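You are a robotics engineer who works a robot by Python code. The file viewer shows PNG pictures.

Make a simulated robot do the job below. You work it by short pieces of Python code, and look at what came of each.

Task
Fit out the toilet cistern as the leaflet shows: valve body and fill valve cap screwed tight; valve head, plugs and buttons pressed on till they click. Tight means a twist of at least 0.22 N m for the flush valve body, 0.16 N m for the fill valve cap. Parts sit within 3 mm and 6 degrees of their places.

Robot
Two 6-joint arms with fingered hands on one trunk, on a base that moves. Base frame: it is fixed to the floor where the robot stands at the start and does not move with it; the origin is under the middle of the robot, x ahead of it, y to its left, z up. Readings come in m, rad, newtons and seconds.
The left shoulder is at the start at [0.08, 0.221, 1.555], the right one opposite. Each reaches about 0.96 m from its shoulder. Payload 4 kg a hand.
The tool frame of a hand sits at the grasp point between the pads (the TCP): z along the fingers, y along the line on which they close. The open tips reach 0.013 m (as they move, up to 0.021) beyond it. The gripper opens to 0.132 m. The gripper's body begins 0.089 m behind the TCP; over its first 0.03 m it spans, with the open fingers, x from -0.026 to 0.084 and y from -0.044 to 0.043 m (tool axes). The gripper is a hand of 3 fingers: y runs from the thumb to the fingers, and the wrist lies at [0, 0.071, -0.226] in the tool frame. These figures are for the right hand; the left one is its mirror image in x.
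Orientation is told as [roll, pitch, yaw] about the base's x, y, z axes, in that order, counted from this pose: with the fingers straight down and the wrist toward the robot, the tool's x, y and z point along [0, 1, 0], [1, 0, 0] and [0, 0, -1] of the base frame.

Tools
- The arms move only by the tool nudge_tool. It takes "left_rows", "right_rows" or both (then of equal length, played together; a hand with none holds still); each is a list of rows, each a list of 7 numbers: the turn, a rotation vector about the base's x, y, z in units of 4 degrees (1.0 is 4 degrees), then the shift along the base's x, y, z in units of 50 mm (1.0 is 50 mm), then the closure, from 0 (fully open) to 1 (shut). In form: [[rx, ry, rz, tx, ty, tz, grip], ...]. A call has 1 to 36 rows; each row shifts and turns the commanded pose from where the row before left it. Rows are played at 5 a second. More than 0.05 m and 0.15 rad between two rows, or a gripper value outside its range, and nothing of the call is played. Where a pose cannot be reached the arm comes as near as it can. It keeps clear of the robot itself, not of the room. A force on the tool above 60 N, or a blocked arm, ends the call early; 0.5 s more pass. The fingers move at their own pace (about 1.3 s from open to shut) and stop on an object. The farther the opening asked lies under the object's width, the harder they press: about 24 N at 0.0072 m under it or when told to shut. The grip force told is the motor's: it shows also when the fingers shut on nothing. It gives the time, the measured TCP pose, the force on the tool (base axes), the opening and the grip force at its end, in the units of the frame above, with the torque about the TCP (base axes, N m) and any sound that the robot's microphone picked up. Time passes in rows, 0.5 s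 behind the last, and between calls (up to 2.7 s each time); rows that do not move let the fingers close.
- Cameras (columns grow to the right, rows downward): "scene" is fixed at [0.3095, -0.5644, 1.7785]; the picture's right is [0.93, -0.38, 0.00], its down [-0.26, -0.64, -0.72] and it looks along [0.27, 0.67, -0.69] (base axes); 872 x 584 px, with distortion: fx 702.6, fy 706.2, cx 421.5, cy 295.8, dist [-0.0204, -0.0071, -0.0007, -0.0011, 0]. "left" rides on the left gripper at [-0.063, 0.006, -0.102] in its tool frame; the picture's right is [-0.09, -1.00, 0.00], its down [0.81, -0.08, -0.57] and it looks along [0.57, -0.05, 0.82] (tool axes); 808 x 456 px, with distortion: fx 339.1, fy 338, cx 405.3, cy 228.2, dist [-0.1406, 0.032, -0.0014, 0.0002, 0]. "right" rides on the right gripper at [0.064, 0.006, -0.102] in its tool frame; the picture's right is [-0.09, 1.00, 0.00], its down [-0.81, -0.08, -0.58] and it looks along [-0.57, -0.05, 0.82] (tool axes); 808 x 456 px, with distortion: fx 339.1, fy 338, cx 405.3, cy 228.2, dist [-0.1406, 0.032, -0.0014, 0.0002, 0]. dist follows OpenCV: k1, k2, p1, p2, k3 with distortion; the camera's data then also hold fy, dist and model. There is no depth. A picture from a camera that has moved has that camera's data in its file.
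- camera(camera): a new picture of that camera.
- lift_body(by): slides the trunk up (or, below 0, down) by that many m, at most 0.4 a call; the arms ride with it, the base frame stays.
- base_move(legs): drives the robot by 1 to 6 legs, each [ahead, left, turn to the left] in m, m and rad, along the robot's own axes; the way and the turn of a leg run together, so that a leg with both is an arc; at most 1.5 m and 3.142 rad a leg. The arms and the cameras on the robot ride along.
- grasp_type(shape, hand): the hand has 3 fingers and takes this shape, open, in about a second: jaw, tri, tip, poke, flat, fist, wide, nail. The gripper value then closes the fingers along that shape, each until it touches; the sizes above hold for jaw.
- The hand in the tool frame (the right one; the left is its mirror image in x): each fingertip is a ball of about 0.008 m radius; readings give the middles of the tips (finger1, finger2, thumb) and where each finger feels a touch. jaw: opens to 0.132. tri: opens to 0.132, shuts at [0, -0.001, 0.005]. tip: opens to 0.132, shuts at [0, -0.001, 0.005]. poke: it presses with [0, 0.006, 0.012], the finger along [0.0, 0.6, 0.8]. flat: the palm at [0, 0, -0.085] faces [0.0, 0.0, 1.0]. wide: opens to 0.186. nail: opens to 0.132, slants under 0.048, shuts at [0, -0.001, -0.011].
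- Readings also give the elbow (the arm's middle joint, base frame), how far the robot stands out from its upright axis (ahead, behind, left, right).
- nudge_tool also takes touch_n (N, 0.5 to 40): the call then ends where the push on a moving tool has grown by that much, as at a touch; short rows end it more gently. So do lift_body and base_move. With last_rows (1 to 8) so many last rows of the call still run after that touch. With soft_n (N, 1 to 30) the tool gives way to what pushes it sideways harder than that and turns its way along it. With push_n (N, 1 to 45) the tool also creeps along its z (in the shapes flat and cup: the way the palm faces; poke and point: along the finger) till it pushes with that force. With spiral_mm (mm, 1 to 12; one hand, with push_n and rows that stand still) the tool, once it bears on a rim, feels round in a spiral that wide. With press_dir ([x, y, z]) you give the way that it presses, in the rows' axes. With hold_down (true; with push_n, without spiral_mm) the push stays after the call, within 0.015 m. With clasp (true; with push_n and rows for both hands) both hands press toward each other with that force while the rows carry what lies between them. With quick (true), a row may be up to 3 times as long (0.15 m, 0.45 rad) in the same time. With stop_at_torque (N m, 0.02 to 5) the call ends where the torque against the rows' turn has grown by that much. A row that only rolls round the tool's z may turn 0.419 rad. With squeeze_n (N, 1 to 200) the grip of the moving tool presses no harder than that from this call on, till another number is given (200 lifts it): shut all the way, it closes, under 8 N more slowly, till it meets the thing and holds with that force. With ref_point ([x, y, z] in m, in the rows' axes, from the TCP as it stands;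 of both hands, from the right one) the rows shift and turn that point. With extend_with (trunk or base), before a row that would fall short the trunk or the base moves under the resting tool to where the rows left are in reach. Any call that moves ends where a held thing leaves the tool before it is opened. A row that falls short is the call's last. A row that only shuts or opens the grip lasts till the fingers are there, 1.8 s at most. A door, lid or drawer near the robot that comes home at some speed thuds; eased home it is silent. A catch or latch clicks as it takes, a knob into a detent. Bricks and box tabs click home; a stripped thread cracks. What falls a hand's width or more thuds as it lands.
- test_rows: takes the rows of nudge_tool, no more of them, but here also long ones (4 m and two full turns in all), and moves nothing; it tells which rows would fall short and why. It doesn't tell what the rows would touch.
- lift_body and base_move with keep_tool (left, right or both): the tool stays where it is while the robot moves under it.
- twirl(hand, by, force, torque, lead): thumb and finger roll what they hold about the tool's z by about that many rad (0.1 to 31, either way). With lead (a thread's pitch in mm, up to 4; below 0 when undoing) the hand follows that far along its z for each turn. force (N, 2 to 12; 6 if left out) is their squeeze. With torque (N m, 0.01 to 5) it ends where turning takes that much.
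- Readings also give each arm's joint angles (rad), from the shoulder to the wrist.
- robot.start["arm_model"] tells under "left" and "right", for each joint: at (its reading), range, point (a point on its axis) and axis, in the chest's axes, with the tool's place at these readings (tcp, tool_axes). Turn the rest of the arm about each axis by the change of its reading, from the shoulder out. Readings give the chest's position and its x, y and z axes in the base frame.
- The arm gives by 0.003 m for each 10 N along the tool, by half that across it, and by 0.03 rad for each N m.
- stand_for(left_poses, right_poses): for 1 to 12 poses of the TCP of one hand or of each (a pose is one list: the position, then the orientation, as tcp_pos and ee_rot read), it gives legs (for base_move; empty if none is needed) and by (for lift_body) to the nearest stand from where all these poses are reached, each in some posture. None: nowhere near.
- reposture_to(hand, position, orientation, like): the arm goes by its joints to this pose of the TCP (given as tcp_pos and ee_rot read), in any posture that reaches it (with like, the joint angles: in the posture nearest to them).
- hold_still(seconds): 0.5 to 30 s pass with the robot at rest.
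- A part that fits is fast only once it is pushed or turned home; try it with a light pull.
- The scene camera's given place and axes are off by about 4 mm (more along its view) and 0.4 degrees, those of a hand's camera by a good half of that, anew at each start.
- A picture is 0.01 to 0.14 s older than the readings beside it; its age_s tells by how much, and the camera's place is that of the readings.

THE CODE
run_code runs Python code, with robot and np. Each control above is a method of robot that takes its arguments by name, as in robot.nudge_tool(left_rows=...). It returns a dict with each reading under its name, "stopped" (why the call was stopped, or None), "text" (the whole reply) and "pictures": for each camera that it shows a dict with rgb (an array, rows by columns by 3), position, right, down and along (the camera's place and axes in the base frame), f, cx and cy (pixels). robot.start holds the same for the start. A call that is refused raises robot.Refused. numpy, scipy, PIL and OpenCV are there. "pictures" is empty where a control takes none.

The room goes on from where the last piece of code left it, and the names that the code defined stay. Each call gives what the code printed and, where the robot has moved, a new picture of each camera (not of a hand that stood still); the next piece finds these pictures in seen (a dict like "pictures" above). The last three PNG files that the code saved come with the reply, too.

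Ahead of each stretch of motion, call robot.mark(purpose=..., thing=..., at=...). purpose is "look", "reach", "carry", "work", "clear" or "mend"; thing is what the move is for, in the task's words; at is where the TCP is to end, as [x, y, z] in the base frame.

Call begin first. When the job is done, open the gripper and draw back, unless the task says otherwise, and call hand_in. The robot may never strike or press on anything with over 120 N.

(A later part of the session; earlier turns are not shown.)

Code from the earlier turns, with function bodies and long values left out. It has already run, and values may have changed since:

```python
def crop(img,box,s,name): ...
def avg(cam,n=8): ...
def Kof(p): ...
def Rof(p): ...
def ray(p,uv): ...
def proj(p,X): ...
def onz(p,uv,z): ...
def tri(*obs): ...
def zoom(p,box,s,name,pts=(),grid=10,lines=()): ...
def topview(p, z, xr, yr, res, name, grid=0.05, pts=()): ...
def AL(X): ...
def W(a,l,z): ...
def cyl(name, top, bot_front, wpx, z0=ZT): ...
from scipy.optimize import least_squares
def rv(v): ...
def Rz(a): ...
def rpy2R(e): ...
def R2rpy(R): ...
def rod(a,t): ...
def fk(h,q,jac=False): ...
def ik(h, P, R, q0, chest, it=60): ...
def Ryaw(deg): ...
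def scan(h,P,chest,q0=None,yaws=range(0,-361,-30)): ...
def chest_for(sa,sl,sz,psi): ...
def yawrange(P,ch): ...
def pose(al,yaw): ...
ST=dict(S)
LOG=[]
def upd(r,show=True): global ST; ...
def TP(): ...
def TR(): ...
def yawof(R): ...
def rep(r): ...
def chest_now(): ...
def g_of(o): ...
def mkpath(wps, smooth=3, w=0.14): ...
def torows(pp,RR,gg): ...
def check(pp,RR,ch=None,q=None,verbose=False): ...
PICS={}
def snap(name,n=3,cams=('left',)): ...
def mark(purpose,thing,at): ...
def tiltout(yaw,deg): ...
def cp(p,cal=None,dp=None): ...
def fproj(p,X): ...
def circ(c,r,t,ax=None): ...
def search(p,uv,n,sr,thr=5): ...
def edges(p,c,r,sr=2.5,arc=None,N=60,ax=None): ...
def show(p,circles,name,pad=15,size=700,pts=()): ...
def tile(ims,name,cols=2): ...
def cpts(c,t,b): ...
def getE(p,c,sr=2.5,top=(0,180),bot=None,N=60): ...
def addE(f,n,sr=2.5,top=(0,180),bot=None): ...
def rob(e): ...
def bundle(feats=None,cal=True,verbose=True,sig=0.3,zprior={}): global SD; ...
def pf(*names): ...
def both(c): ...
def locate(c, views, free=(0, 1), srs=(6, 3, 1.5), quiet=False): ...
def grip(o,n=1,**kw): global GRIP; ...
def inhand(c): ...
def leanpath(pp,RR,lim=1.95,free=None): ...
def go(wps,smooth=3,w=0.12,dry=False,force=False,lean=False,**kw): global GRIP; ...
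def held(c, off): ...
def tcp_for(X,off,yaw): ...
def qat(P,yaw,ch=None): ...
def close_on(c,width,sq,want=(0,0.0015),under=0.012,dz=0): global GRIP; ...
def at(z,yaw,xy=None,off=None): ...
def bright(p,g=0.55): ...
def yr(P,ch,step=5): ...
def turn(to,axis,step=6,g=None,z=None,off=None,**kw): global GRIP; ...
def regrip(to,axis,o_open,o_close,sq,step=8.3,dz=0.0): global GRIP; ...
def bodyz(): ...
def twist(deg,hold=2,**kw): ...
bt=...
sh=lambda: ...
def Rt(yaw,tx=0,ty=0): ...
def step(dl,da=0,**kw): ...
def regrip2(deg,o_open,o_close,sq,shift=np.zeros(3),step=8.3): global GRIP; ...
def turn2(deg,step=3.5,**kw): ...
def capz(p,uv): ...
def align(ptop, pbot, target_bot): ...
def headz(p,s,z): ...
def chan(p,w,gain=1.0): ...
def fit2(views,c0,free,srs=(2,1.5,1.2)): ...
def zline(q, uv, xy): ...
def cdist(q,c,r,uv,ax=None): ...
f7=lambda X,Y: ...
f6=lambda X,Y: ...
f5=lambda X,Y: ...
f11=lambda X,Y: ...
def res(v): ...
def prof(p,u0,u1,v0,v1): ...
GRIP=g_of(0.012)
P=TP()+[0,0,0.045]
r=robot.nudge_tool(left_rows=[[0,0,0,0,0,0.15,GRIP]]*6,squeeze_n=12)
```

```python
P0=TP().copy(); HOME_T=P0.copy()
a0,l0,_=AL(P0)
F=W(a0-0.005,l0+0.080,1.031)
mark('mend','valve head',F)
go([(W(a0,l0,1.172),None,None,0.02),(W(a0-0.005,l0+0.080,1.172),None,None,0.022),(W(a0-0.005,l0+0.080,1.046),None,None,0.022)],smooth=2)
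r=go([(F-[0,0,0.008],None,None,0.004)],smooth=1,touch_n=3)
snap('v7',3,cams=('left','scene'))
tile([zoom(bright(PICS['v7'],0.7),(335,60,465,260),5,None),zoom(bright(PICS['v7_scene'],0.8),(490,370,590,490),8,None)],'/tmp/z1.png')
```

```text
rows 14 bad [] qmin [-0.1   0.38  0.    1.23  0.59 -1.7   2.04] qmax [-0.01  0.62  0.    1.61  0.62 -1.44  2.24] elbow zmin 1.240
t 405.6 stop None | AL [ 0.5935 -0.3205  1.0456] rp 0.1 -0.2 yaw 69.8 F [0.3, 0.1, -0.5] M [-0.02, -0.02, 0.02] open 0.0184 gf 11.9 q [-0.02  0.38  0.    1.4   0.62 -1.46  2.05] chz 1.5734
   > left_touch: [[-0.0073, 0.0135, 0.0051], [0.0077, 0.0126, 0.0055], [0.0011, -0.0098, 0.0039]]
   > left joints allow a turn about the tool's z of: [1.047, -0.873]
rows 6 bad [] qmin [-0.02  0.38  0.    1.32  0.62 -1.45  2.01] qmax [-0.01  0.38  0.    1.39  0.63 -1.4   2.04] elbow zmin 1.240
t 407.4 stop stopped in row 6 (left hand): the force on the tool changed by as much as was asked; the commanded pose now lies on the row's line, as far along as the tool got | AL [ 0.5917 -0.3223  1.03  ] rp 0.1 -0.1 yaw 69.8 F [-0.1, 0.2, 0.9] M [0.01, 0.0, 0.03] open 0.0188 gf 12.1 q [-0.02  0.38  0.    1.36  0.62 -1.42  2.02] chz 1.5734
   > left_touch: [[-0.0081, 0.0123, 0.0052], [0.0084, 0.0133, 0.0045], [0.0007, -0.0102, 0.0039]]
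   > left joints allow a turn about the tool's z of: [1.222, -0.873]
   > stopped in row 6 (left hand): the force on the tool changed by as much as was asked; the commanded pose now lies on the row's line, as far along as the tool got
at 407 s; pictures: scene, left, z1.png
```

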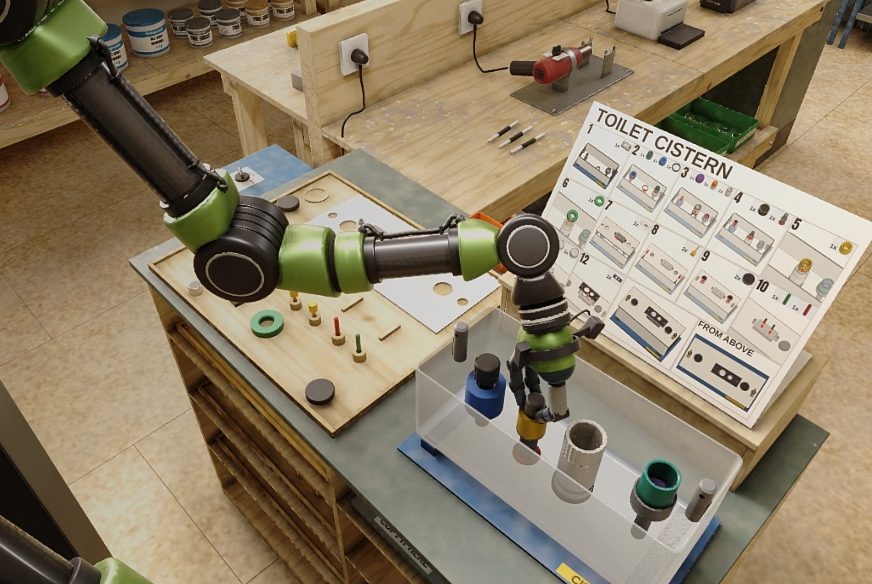

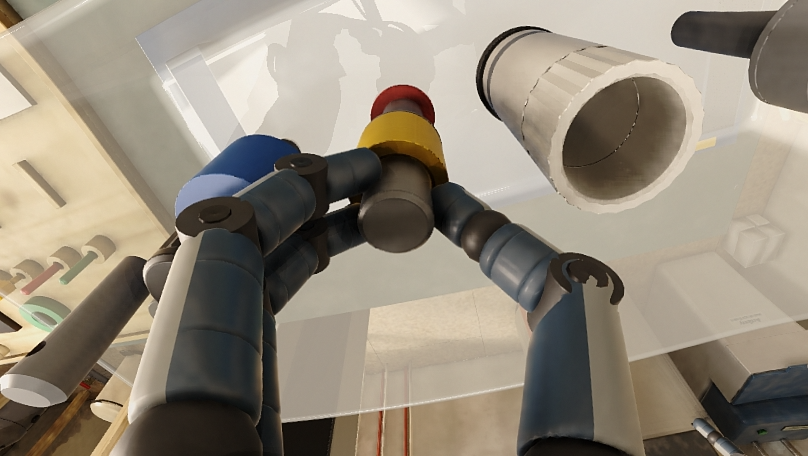

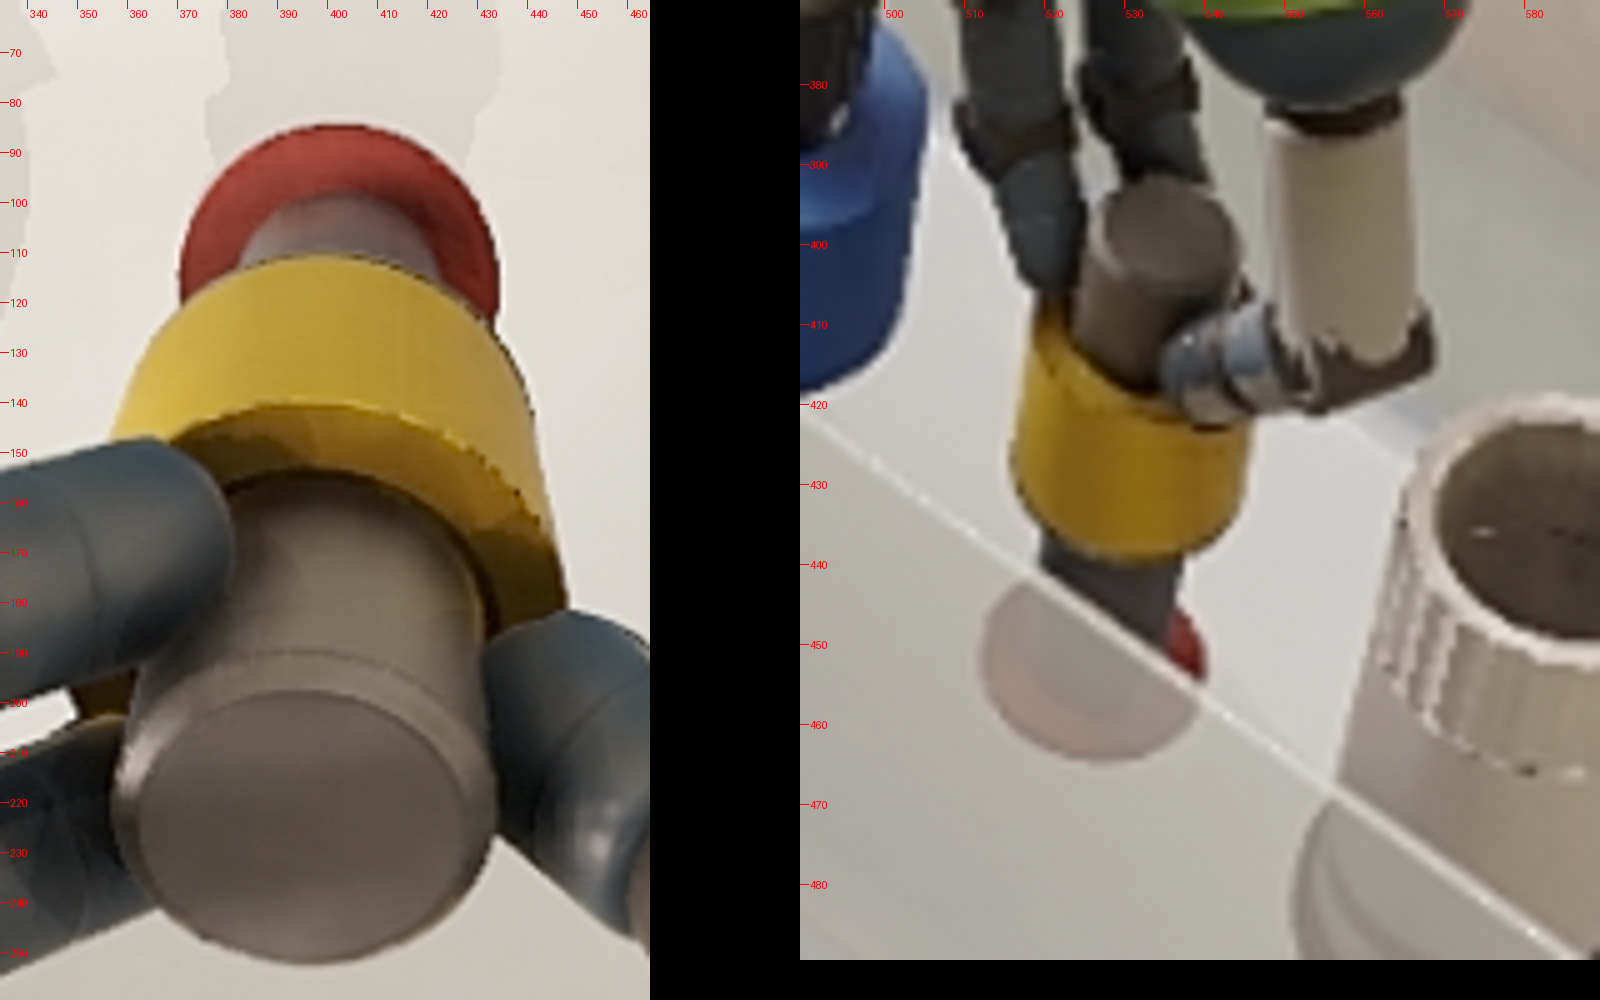

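```python
mark('work','valve head',TP()-[0,0,0.004])
GRIP=g_of(0.016)
r=robot.nudge_tool(left_rows=[[0,0,0,0,0,-0.04,GRIP]]*11,squeeze_n=4,touch_n=33); upd(r)
print(ST['left_fingertips'])
snap('v8',3,cams=('left','scene'))
tile([zoom(bright(PICS[k],0.7),(335,75,465,260),5,None) for k in ('v7','v8')]+[zoom(bright(PICS[k],0.8),(500,380,565,470),10,None) for k in ('v7_scene','v8_scene')],'/tmp/z1.png')
```

```text
t 410.1 stop stopped in row 11 (left hand): the force on the tool changed by as much as was asked; the commanded pose now lies on the row's line, as far along as the tool got | AL [ 0.5951 -0.324   1.0281] rp -0.4 -0.5 yaw 69.8 F [-1.9, 1.1, 5.8] M [0.09, 0.08, 0.01] open 0.0195 gf 4.4 q [-0.02  0.38  0.    1.35  0.62 -1.41  2.02] chz 1.5731
   > left_touch: [[-0.0081, 0.0128, 0.0073], [0.0127, 0.0139, 0.0087], [0.0012, -0.0113, 0.0043]]
   > left joints allow a turn about the tool's z of: [1.222, -0.873]
   > stopped in row 11 (left hand): the force on the tool changed by as much as was asked; the commanded pose now lies on the row's line, as far along as the tool got
[[-0.0125, 0.0169, 0.0045], [0.0123, 0.0182, 0.0034], [-0.0002, -0.0174, 0.004]]
at 410 s; pictures: scene, z1.png
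```

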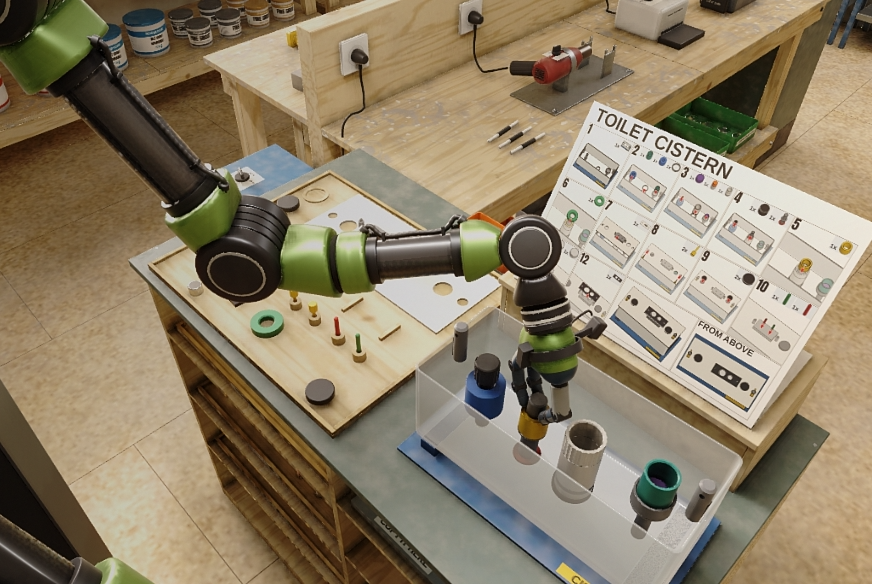

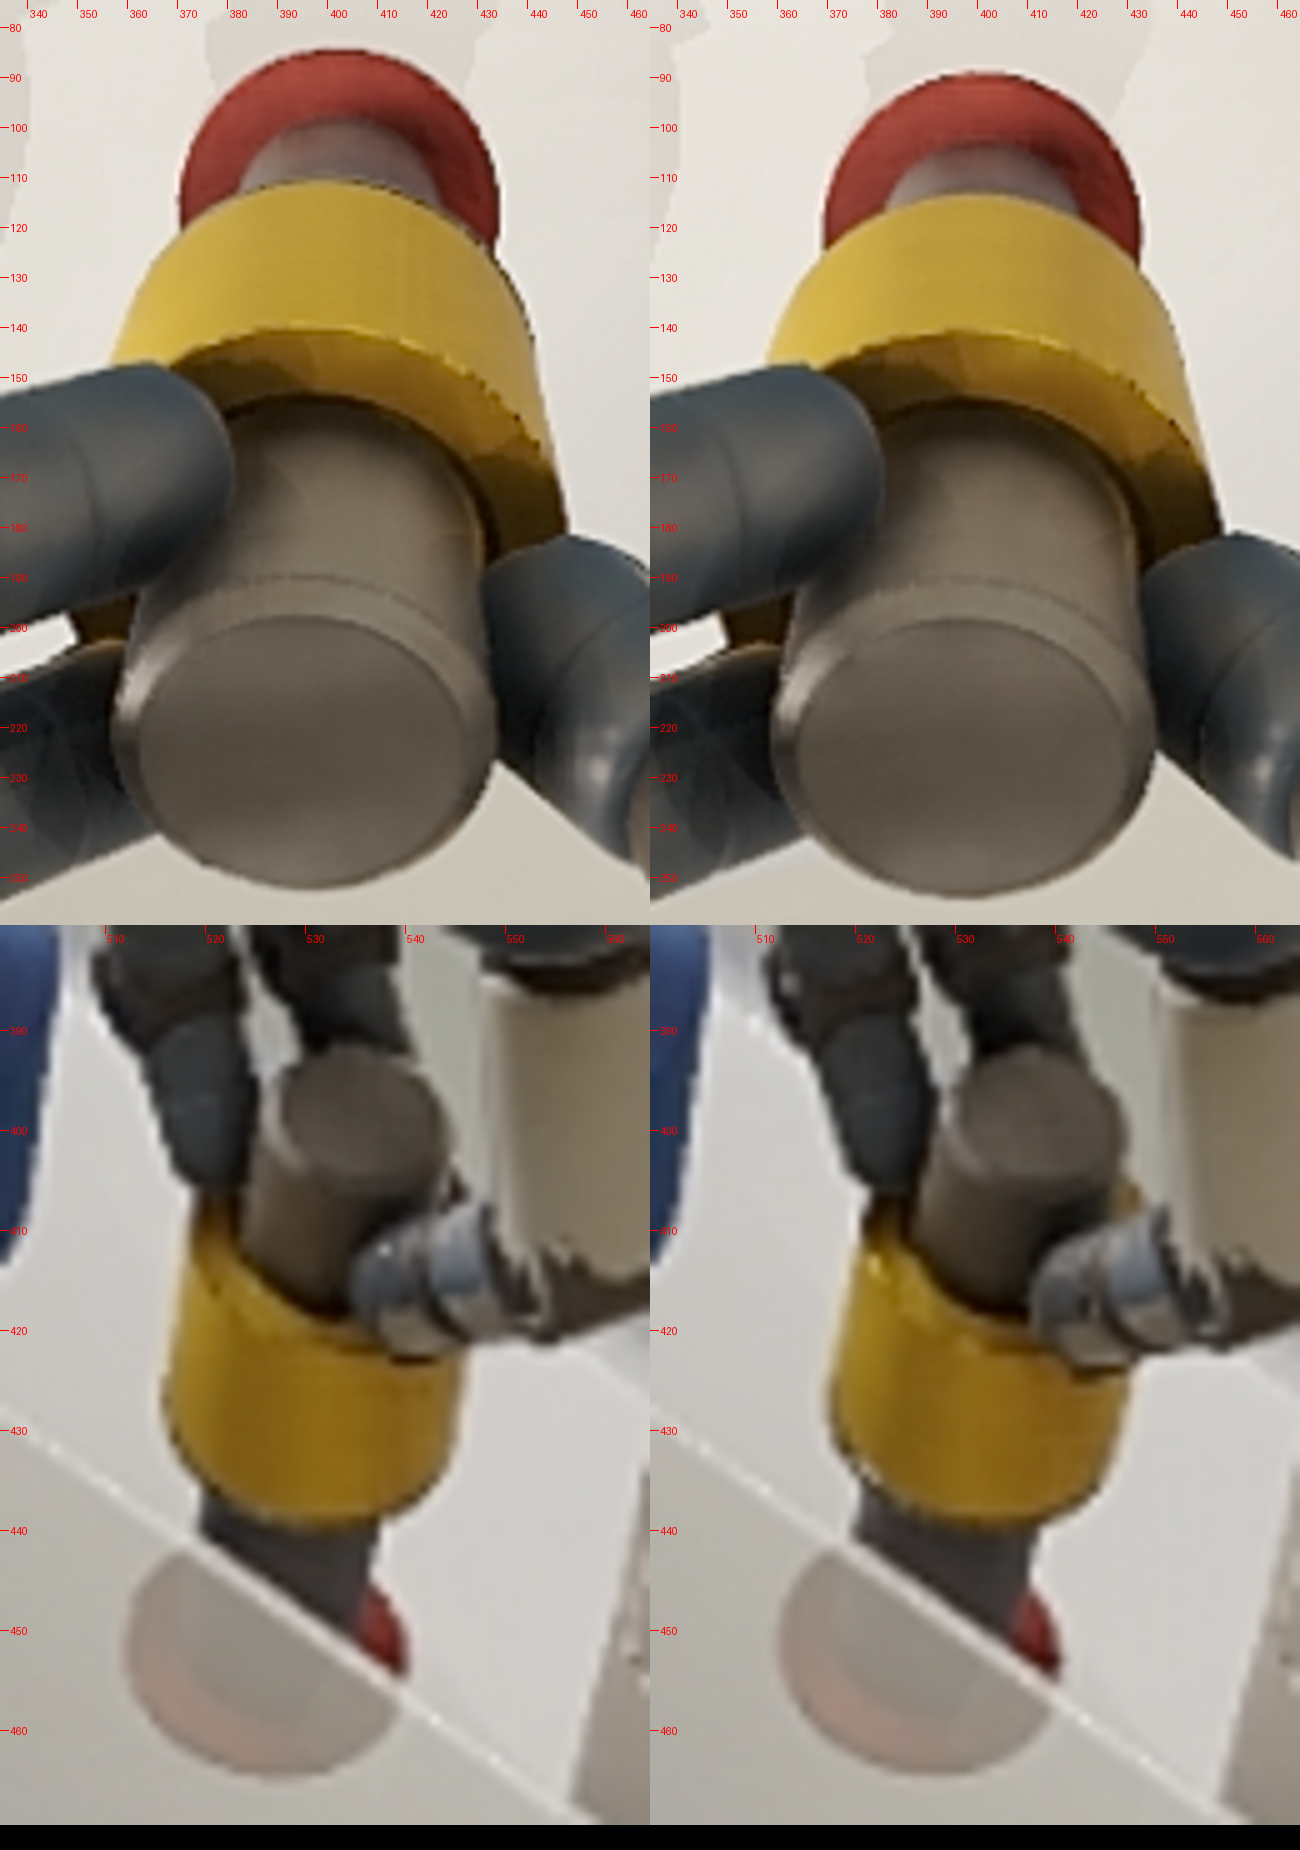

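```python
a0,l0,_=AL(HOME_T)
mark('mend','overflow tube',W(a0,l0,1.046))
go([(W(0.5925,-0.3226,1.030),None,None,0.004)],smooth=1,squeeze_n=4)
GRIP=g_of(0.012)
r=go([(None,None,GRIP,0.02)],smooth=1,squeeze_n=12) if False else upd(robot.nudge_tool(left_rows=[[0,0,0,0,0,0,GRIP]],squeeze_n=12))
go([(W(0.5925,-0.3226,1.172),None,None,0.022),(W(a0,l0,1.172),None,None,0.022),(W(a0,l0,1.160),None,None,0.012)],smooth=2)
snap('v9',4,cams=('left','scene'))
tile([zoom(bright(PICS['v9'],0.7),(335,20,465,260),5,None),zoom(bright(PICS['v9_scene'],0.8),(555,345,630,470),9.6,None)],'/tmp/z1.png')
```

```text
rows 1 bad [] qmin [-0.02  0.38  0.    1.33  0.61 -1.41  2.02] qmax [-0.02  0.39  0.    1.35  0.62 -1.41  2.02] elbow zmin 1.239
t 410.9 stop None | AL [ 0.5905 -0.321   1.0307] rp -0.3 -0.1 yaw 69.9 F [1.0, 0.9, 1.9] M [0.05, -0.03, -0.01] open 0.019 gf 3.9 q [-0.02  0.37  0.    1.37  0.62 -1.42  2.03] chz 1.5734
   > left_touch: [[-0.0093, 0.0126, 0.0073], [0.0081, 0.012, 0.0047], [0.0012, -0.0116, 0.0045]]
   > left joints allow a turn about the tool's z of: [1.222, -0.873]
t 411.4 stop None | AL [ 0.5906 -0.3211  1.0302] rp -0.2 -0.2 yaw 69.9 F [-0.1, 0.2, 2.4] M [0.08, -0.05, -0.01] open 0.0196 gf 11.9 q [-0.02  0.37  0.    1.37  0.62 -1.42  2.03] chz 1.5734
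   > left_mean force: [0.71, 0.14, 2.6]
   > left_touch: [[-0.0095, 0.0134, 0.0069], [0.0084, 0.0124, 0.0048], [0.0003, -0.0106, 0.0046]]
   > left joints allow a turn about the tool's z of: [1.222, -0.873]
rows 13 bad [] qmin [-0.11  0.37  0.    1.33  0.58 -1.7   2.02] qmax [-0.02  0.63  0.    1.62  0.62 -1.42  2.24] elbow zmin 1.239
t 414.6 stop None | AL [ 0.5973 -0.401   1.1588] rp -0.1 -0.1 yaw 69.8 F [0.8, 1.2, 0.0] M [0.0, 0.05, 0.01] open 0.0179 gf 9.3 q [-0.11  0.62  0.    1.35  0.58 -1.56  2.22] chz 1.5734
   > left_touch: [[-0.0082, 0.0109, 0.0058], [0.0088, 0.0118, 0.0043], [0.001, -0.011, 0.0037]]
   > left joints allow a turn about the tool's z of: [0.873, -0.698]
at 415 s; pictures: scene, left, z1.png
```

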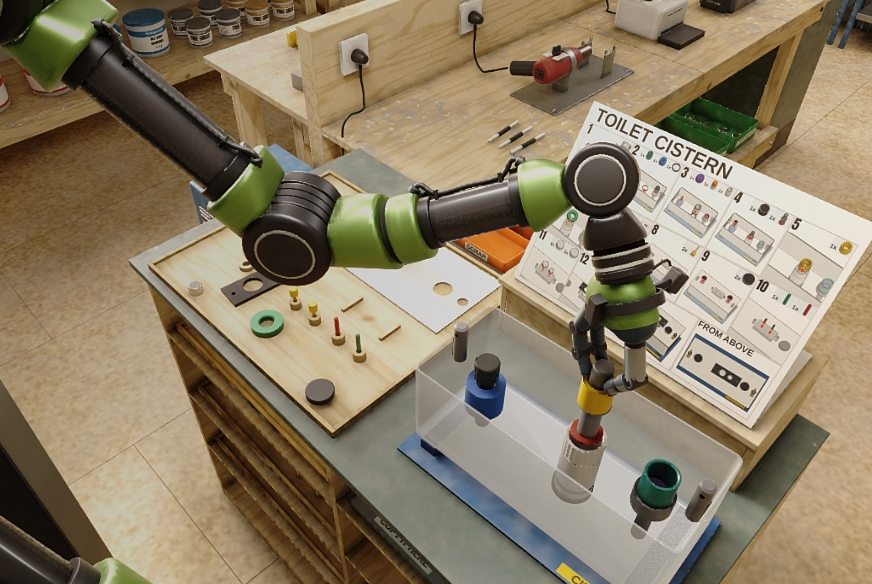

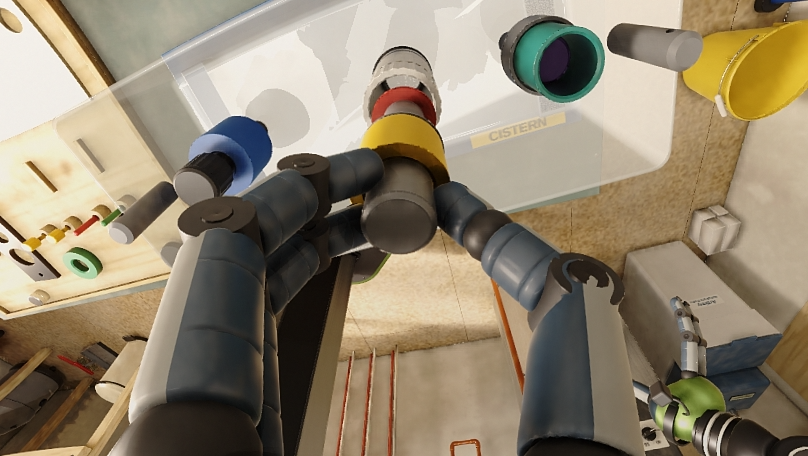

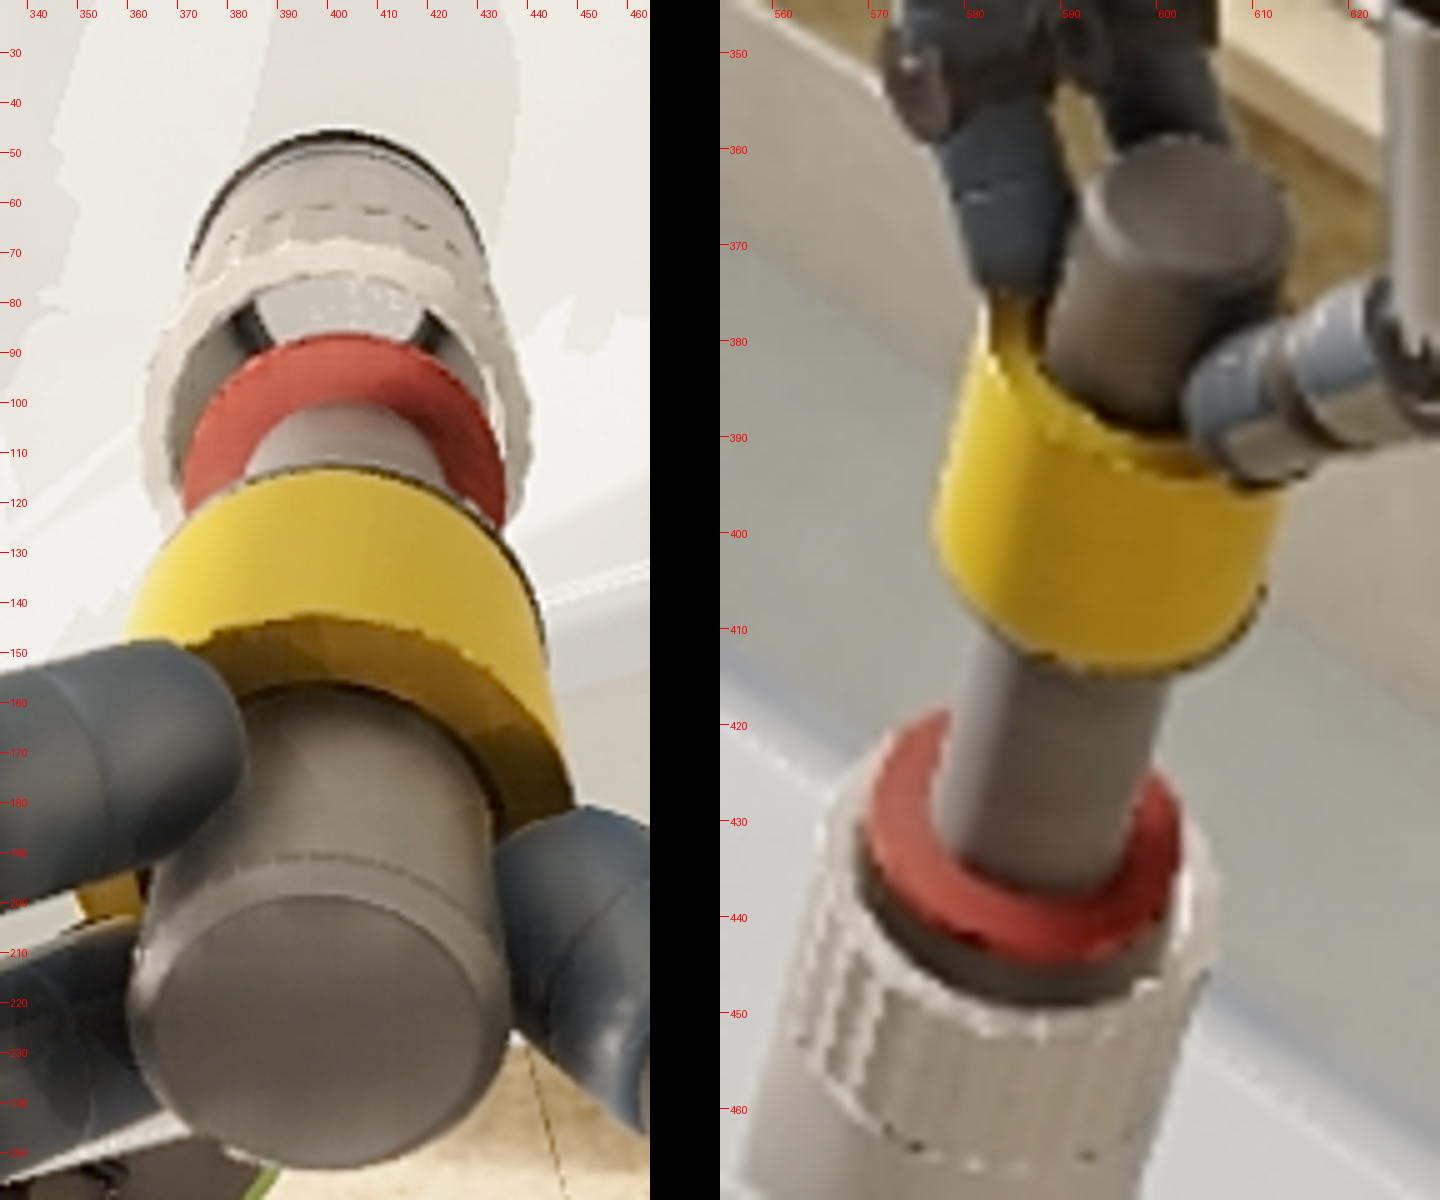

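```python
def fitc(q,pts,z,r,x0,freer=False):
    s=least_squares(lambda v:cdist(q,[v[0],v[1],z],v[2] if freer else r,pts),[x0[0],x0[1],r],x_scale=1e-3); return np.r_[s.x[:2],z,s.x[2]],np.std(s.fun)
f5=lambda X,Y:(335+X/5-.5,20+Y/5-.5); fs=lambda X,Y:(555+(X-720)/9.6-.5,345+Y/9.6-.5)
q=cp(PICS['v9']); qs=cp(PICS['v9_scene'])
for nm,qq,red,bo in (('hand',q,[f5(180,490),f5(505,490),f5(345,331),f5(230,380),f5(455,372)],[f5(137,440),f5(533,430),f5(335,237)]),('scene',qs,[fs(866,810),fs(1183,835),fs(1040,966),fs(915,915)],[fs(817,850),fs(1220,890),fs(1040,1040)])):
    a,e=fitc(qq,red,1.0445,.0208,bt,True); b,e2=fitc(qq,bo,1.033,.0264,bt,True); print(nm,AL(a[:3]),a[3],e,AL(b[:3]),b[3],e2,'diff',(AL(b[:3])-AL(a[:3]))*1e3)
```

```text
hand [ 0.5967 -0.4008  1.0445] 0.020785972356143916 0.3259705483759042 [ 0.6007 -0.4006  1.033 ] 0.02629512517533096 3.3019554087681864e-14 diff [  4.0367   0.221  -11.5   ]
scene [ 0.5955 -0.4001  1.0445] 0.02093983593972546 0.03304048959476086 [ 0.598  -0.3994  1.033 ] 0.026732014448754296 4.766125023363074e-14 diff [  2.5391   0.7437 -11.5   ]
at 415 s; pictures: none, as the robot has not moved
```

```python
a,l,z=AL(TP())
mark('carry','overflow tube',W(a+0.002,l-0.0015,1.046))
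r=go([(W(a+0.0036,l+0.0006,z-0.005),None,None,0.004),(W(a+0.0036,l+0.0006,z-0.020),None,None,0.005),(W(a+0.002,l-0.0015,z-0.05),None,None,0.006),(W(a+0.002,l-0.0015,1.040),None,None,0.006)],smooth=1,touch_n=4)
snap('v10',3,cams=('left','scene'))
```

```text
rows 22 bad [] qmin [-0.11  0.58  0.    1.05  0.58 -1.55  2.04] qmax [-0.1   0.62  0.    1.34  0.61 -1.29  2.22] elbow zmin 1.282
t 418.5 stop stopped in row 16 (left hand): the force on the tool changed by as much as was asked; the commanded pose now lies on the row's line, as far along as the tool got | AL [ 0.6001 -0.4033  1.0847] rp -0.1 -0.2 yaw 69.8 F [-0.6, -0.3, -2.2] M [0.04, 0.03, 0.02] open 0.0176 gf 9.8 q [-0.11  0.59  0.    1.18  0.59 -1.4   2.12] chz 1.5734
   > left_touch: [[-0.0087, 0.0108, 0.0045], [0.0101, 0.0118, 0.0053], [-0.0001, -0.0111, 0.0041]]
   > left joints allow a turn about the tool's z of: [1.222, -0.698]
   > stopped in row 16 (left hand): the force on the tool changed by as much as was asked; the commanded pose now lies on the row's line, as far along as the tool got
at 419 s; pictures: scene, left
```

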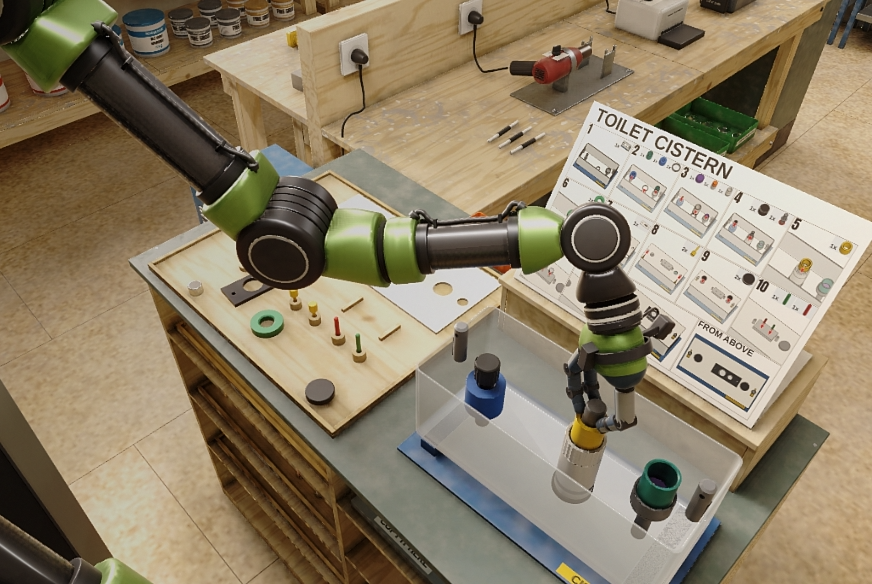

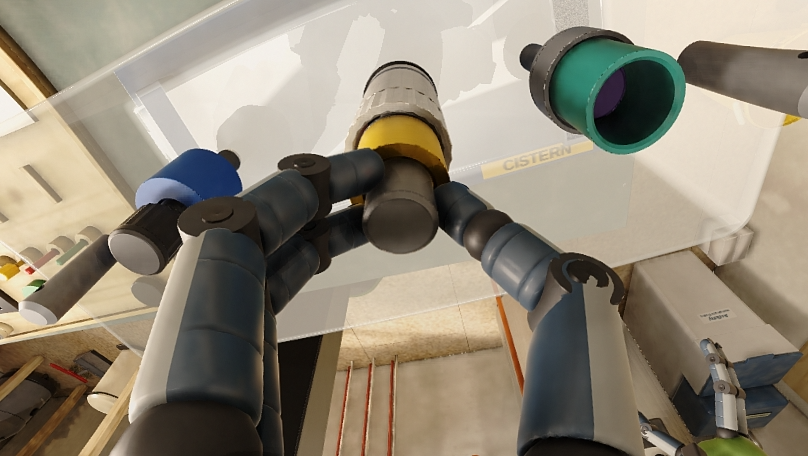

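```python
r=go([(W(0.5987,-0.4020,1.0855),None,None,0.003),(W(0.5987,-0.4020,1.075),None,None,0.004),(W(0.5987,-0.4020,1.040),None,None,0.005)],smooth=1,touch_n=5)
snap('v11',3,cams=('left','scene'))
```

```text
rows 11 bad [] qmin [-0.11  0.58  0.    1.05  0.59 -1.39  2.04] qmax [-0.11  0.59  0.    1.17  0.61 -1.29  2.11] elbow zmin 1.282
t 421.6 stop stopped in row 11 (left hand): the force on the tool changed by as much as was asked; the commanded pose now lies on the row's line, as far along as the tool got | AL [ 0.5988 -0.4015  1.0459] rp -0.1 -0.1 yaw 69.8 F [-0.8, 2.4, 1.4] M [0.06, -0.02, 0.02] open 0.0182 gf 10.9 q [-0.11  0.58  0.    1.09  0.61 -1.31  2.05] chz 1.5734
   > left_touch: [[-0.0086, 0.0124, 0.005], [0.0081, 0.0112, 0.0045], [0.0006, -0.012, 0.0058]]
   > left joints allow a turn about the tool's z of: [1.047, -0.698]
   > stopped in row 11 (left hand): the force on the tool changed by as much as was asked; the commanded pose now lies on the row's line, as far along as the tool got
at 422 s; pictures: scene, left
```

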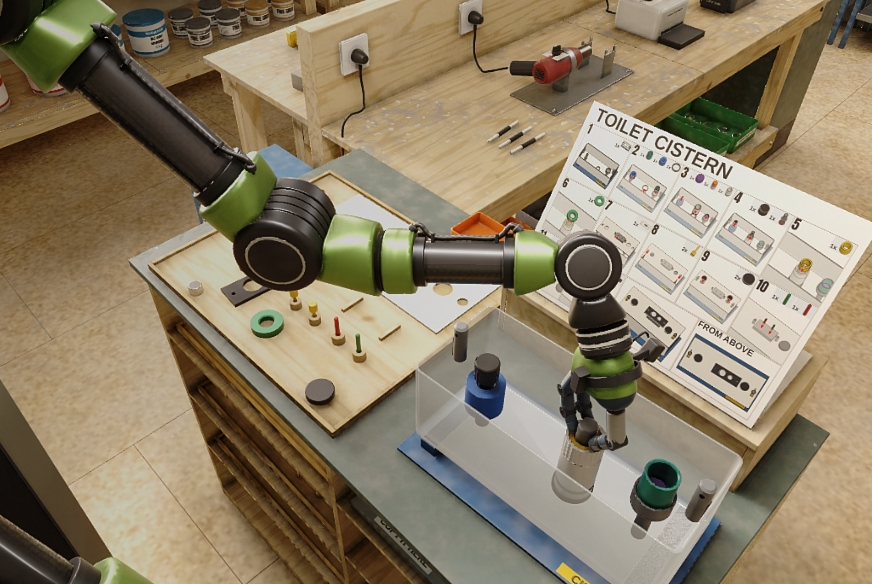

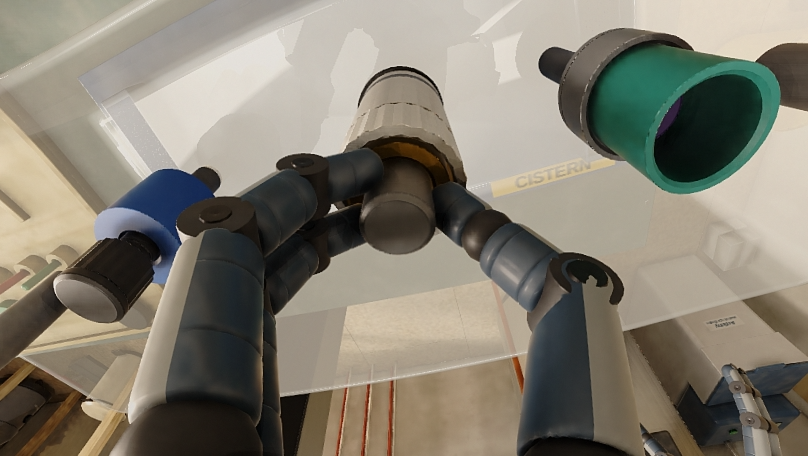

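```python
ch=chest_now()
for z in (0.905,0.95,1.05,1.12): print(z,yr(W(0.479,0.180,z),ch))
print(yr(W(0.599,-0.40,1.045),ch),yr(W(0.599,-0.40,1.09),ch))
for k in ('g1','g2','g3','g4','f2','f3'): print(k,AL(PICS[k]['tcp']),PICS[k].get('tips'))
for l in LOG:
    if l['left_tcp_pos'][2]<0.912: print(l['time'],AL(np.array(l['left_tcp_pos'])),l['left_force'],l['left_opening'],l['left_fingertips'])
```

```text
0.905 (70, 190)
0.95 (85, 190)
1.05 (105, 190)
1.12 (120, 185)
(15, 115) (-5, 115)
g1 [ 0.6095 -0.2505  1.1369] [[-0.0116, 0.0338, 0.0052], [0.0117, 0.0332, 0.0054], [0.0006, -0.0336, 0.004]]
g2 [ 0.5993 -0.3842  1.0834] [[-0.0116, 0.0338, 0.0052], [0.0117, 0.0332, 0.0054], [0.0006, -0.0336, 0.004]]
g3 [ 0.5989 -0.3983  0.96  ] [[-0.0116, 0.0338, 0.0052], [0.012, 0.0318, 0.005], [0.0006, -0.0336, 0.004]]
g4 [ 0.5969 -0.3979  0.9296] [[-0.0125, 0.0326, 0.0041], [0.012, 0.0318, 0.005], [0.0006, -0.0336, 0.004]]
f2 [0.505  0.3918 0.9341] [[-0.0118, 0.0478, 0.0046], [0.0117, 0.0468, 0.0053], [0.0002, -0.0475, 0.0033]]
f3 [0.5085 0.3932 0.9329] [[-0.0124, 0.0337, 0.0062], [0.0122, 0.0335, 0.0043], [0.0009, -0.0329, 0.003]]
13.9 [0.6175 0.1864 0.9024] [-0.6, -0.1, 0.2] 0.0734 [[-0.0122, 0.0442, 0.0055], [0.0124, 0.0453, 0.0051], [-0.0001, -0.0457, 0.0038]]
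16.3 [0.5812 0.1554 0.9033] [0.2, -0.2, 0.6] 0.0709 [[-0.0122, 0.0442, 0.0055], [0.0121, 0.0444, 0.005], [-0.0009, -0.0439, 0.0042]]
17.3 [0.5813 0.1554 0.9034] [0.3, -0.8, 0.6] 0.051 [[-0.0116, 0.0338, 0.0052], [0.0117, 0.0332, 0.0054], [0.0006, -0.0336, 0.004]]
83.3 [0.6305 0.3664 0.9086] [-0.3, 0.8, -0.8] 0.0454 [[-0.0122, 0.0306, 0.0054], [0.0118, 0.0311, 0.0046], [-0.0006, -0.0324, 0.0037]]
84.5 [0.6302 0.3662 0.9083] [0.3, -0.1, -0.3] 0.0284 [[-0.0129, 0.0221, 0.0049], [0.012, 0.0213, 0.0046], [0.0001, -0.0211, 0.0025]]
at 422 s; pictures: none, as the robot has not moved
```

```python
a,l,z=AL(TP())
mark('clear','overflow tube',W(a,l,1.08))
grip(0.036)
G=W(0.479,0.180,0.900)
H=tcp_for(G+[0,0,0.05],np.array([0.001,0.0015,0]),100)
mark('reach','valve head',H)
go([(W(a,l,1.085),None,g_of(0.04),0.02),(W(0.56,-0.30,1.125),78,g_of(0.06),0.035),(W(0.52,-0.12,1.12),90,g_of(0.078),0.04),(W(0.485,0.12,1.02),100,None,0.04),(H,100,None,0.025)],lean=True)
p=snap('r1',3,cams=('left','scene'))
cg=locate([*G,0.0295,0.011],[(p,dict(top=(0,180)))],free=(0,1,3))
show(p,both(cg),'/tmp/z1.png')
zoom(PICS['r1_scene'],(550,400,625,480),9,'/tmp/z2.png')
```

```text
t 423.3 stop None | AL [ 0.5971 -0.4038  1.047 ] rp -0.2 -0.1 yaw 69.8 F [0.3, -2.3, 4.3] M [0.08, 0.03, -0.02] open 0.0404 gf 0.1 q [-0.11  0.58  0.    1.09  0.6  -1.31  2.06] chz 1.5716
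   > left_mean force: [0.18, -0.24, 2.9]
   > left_touch: [[-0.0083, 0.0282, 0.0139], [0.0074, 0.029, 0.0136], -]
   > left joints allow a turn about the tool's z of: [1.047, -0.698]
rows 23 bad [] qmin [-0.11 -0.4   0.    1.07  0.55 -1.83  1.29] qmax [ 1.34  0.58  0.    2.28  0.71 -1.31  2.36] elbow zmin 1.195
t 429.1 stop None | AL [0.4807 0.1802 0.9476] rp 0.0 -0.1 yaw 99.9 F [0.6, -0.2, 0.0] M [-0.02, -0.02, 0.02] open 0.0774 gf 0.0 q [ 1.34 -0.35  0.    1.93  0.66 -1.82  1.27] chz 1.5731
   > left joints allow a turn about the tool's z of: [0.349, -1.396]
loc [0.4774 0.1784 0.9   ] d 58.0 h 11.0 n 60 med 0.15
at 429 s; pictures: scene, left, z1.png, z2.png
```

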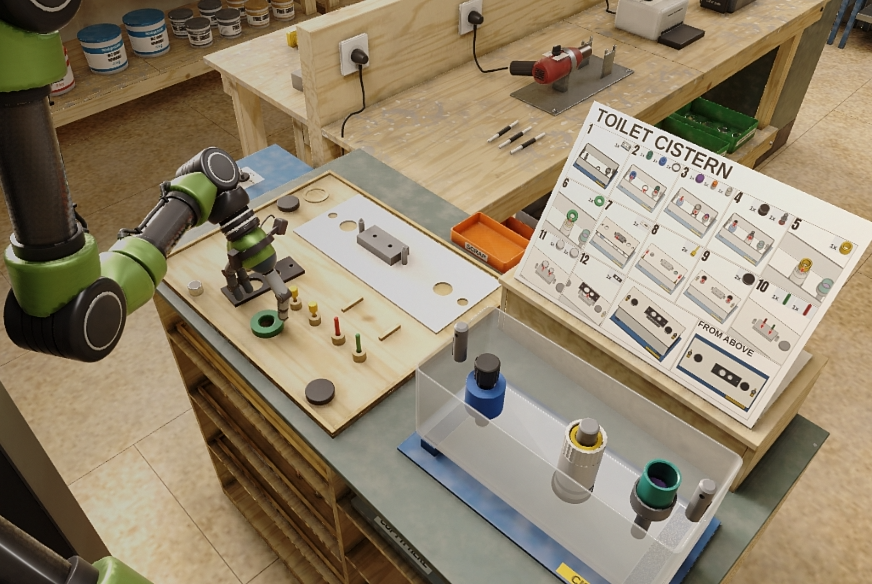

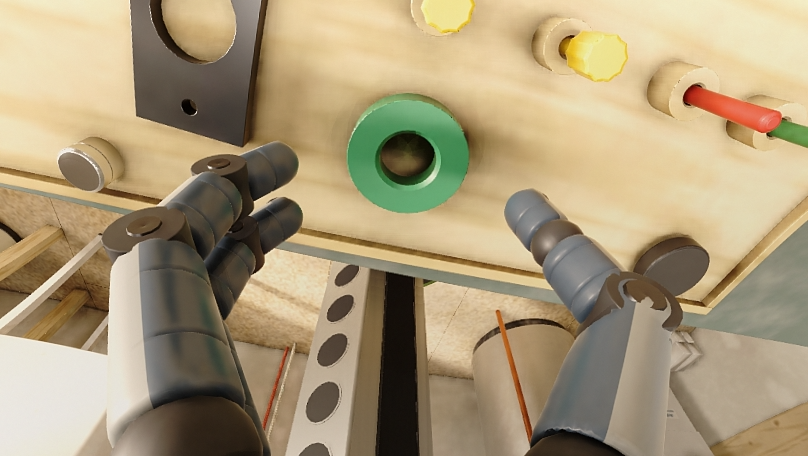

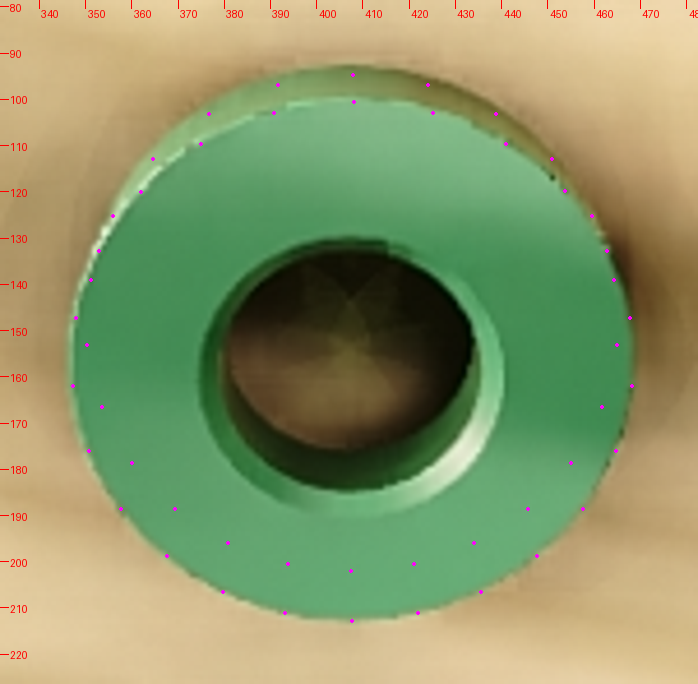

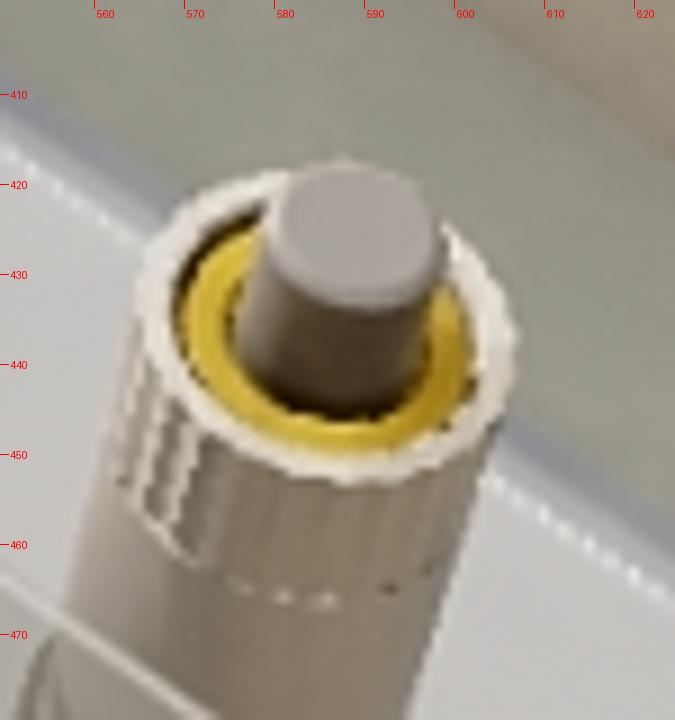

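```python
T=tcp_for([cg[0],cg[1],0.9038],np.array([0.0005,0.0015,0]),100)
mark('reach','valve head',T)
go([(T+[0,0,0.012],100,None,0.016),(T,100,None,0.006)],smooth=1,touch_n=3)
p=snap('r2',3)
cg=locate(cg,[(p,dict(top=(0,180)))],free=(0,1,3))
print(inhand(cg)); show(p,both(cg),'/tmp/z1.png')
```

```text
rows 5 bad [] qmin [ 1.33 -0.34  0.    1.79  0.65 -1.82  1.21] qmax [ 1.33 -0.33  0.    1.92  0.66 -1.72  1.28] elbow zmin 1.207
t 431.3 stop None | AL [0.4784 0.177  0.9033] rp 0.0 -0.1 yaw 99.9 F [-0.3, -0.1, 0.5] M [0.01, 0.02, 0.04] open 0.0774 gf 0.0 q [ 1.34 -0.34  0.    1.79  0.65 -1.72  1.2 ] chz 1.5732
   > left_touch: [-, [0.0124, 0.0493, 0.0148], -]
   > left joints allow a turn about the tool's z of: [0.524, -1.571]
loc [0.4785 0.1778 0.9   ] d 58.5 h 11.0 n 60 med 0.18
[-0.0002  0.0007  0.0033]
at 431 s; pictures: scene, left, z1.png
```

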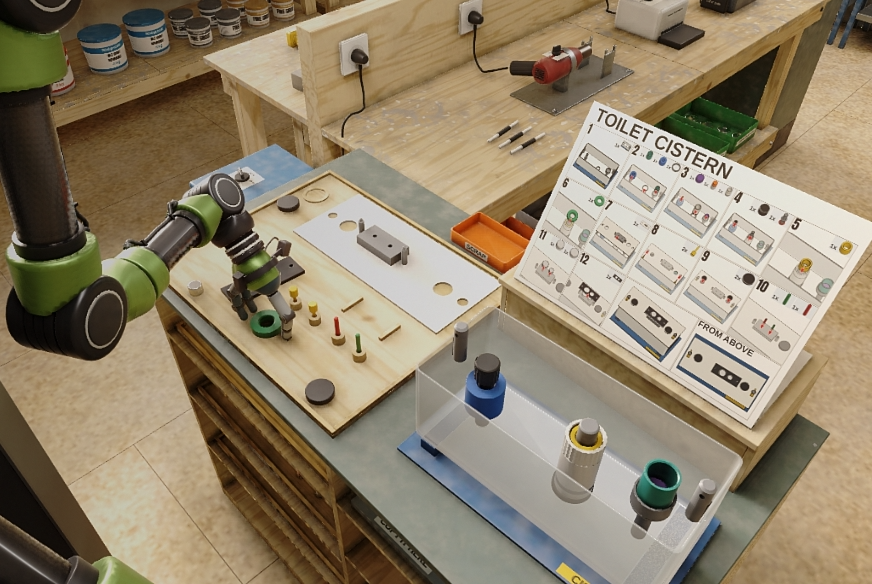

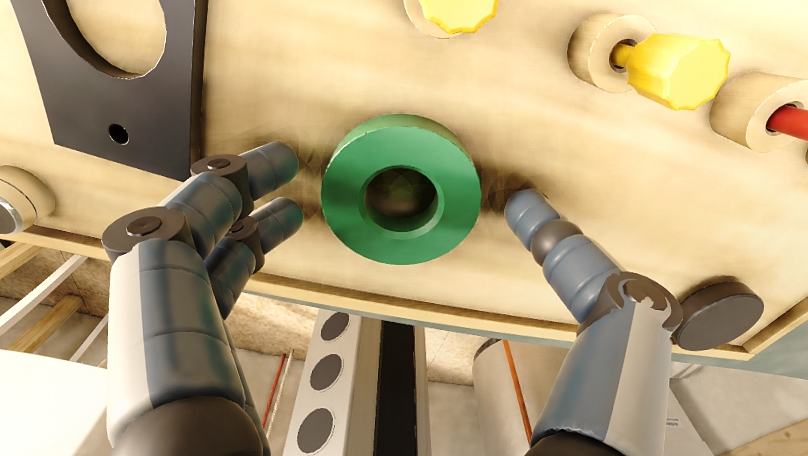

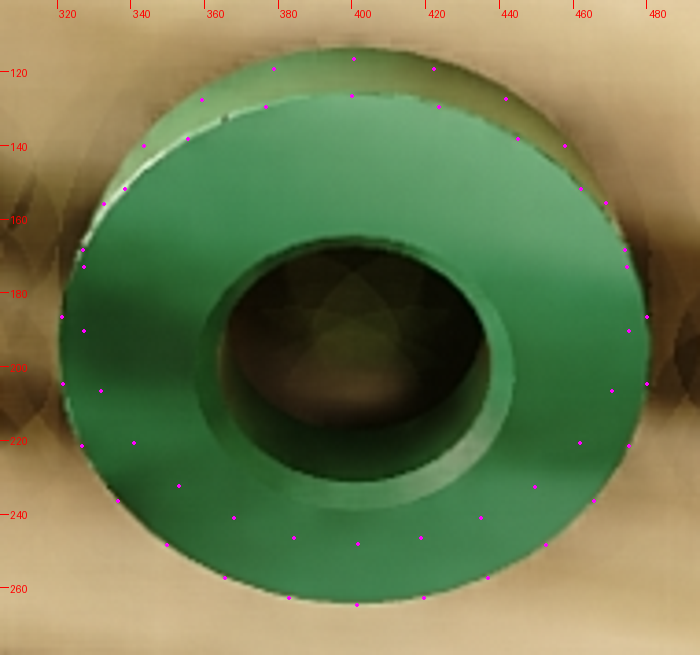

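```python
f=lambda X,Y:(305+X/3.687-.5,101+Y/3.687-.5)
q=cp(PICS['r2'])
def fit_upright(q,top,bot,x0,z0=0.889,h0=0.012,r0=0.02):
    s=least_squares(lambda v:np.r_[cdist(q,[v[0],v[1],z0+v[2]],v[3],top),cdist(q,[v[0],v[1],z0],v[3],bot)],[x0[0],x0[1],h0,r0],x_scale=1e-3); v=s.x
    print('fit',AL([v[0],v[1],z0+v[2]]),'d %.1f h %.1f rms %.2f'%(v[3]*2e3,v[2]*1e3,np.std(s.fun))); return np.array([v[0],v[1],z0+v[2],v[3],v[2]])
t=np.linspace(0,2*np.pi,13)[:-1]
cg=fit_upright(q,fproj(q,circ(cg[:3],cg[3],t)),[(400.5,113.3)],cg,r0=.029)
mark('reach','valve head',TP())
close_on(cg,0.052,22,want=(0.0005,0.0015),under=0.014)
p=snap('r3',3)
cg=locate(cg,[(p,dict(top=(0,180)))],free=(0,1,2))
OFF=inhand(cg); print(OFF); show(p,both(cg),'/tmp/z1.png')
```

```text
fit [0.4804 0.1782 0.9033] d 56.6 h 14.3 rms 0.00
t 432.6 stop None | AL [0.4807 0.1778 0.9039] rp 0.0 -0.2 yaw 99.9 F [-0.5, 1.0, -0.4] M [0.01, 0.04, 0.0] open 0.05 gf 21.6 q [ 1.33 -0.33  0.    1.79  0.65 -1.72  1.21] chz 1.5731
   > left_touch: [[-0.0088, 0.028, 0.005], [0.0086, 0.0295, 0.0059], [0.0002, -0.0256, 0.003]]
   > left joints allow a turn about the tool's z of: [0.524, -1.571]
loc [0.4797 0.1792 0.9037] d 56.6 h 14.3 n 54 med 0.20
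[0.0008 0.0015 0.0002]
at 433 s; pictures: scene, left, z1.png
```

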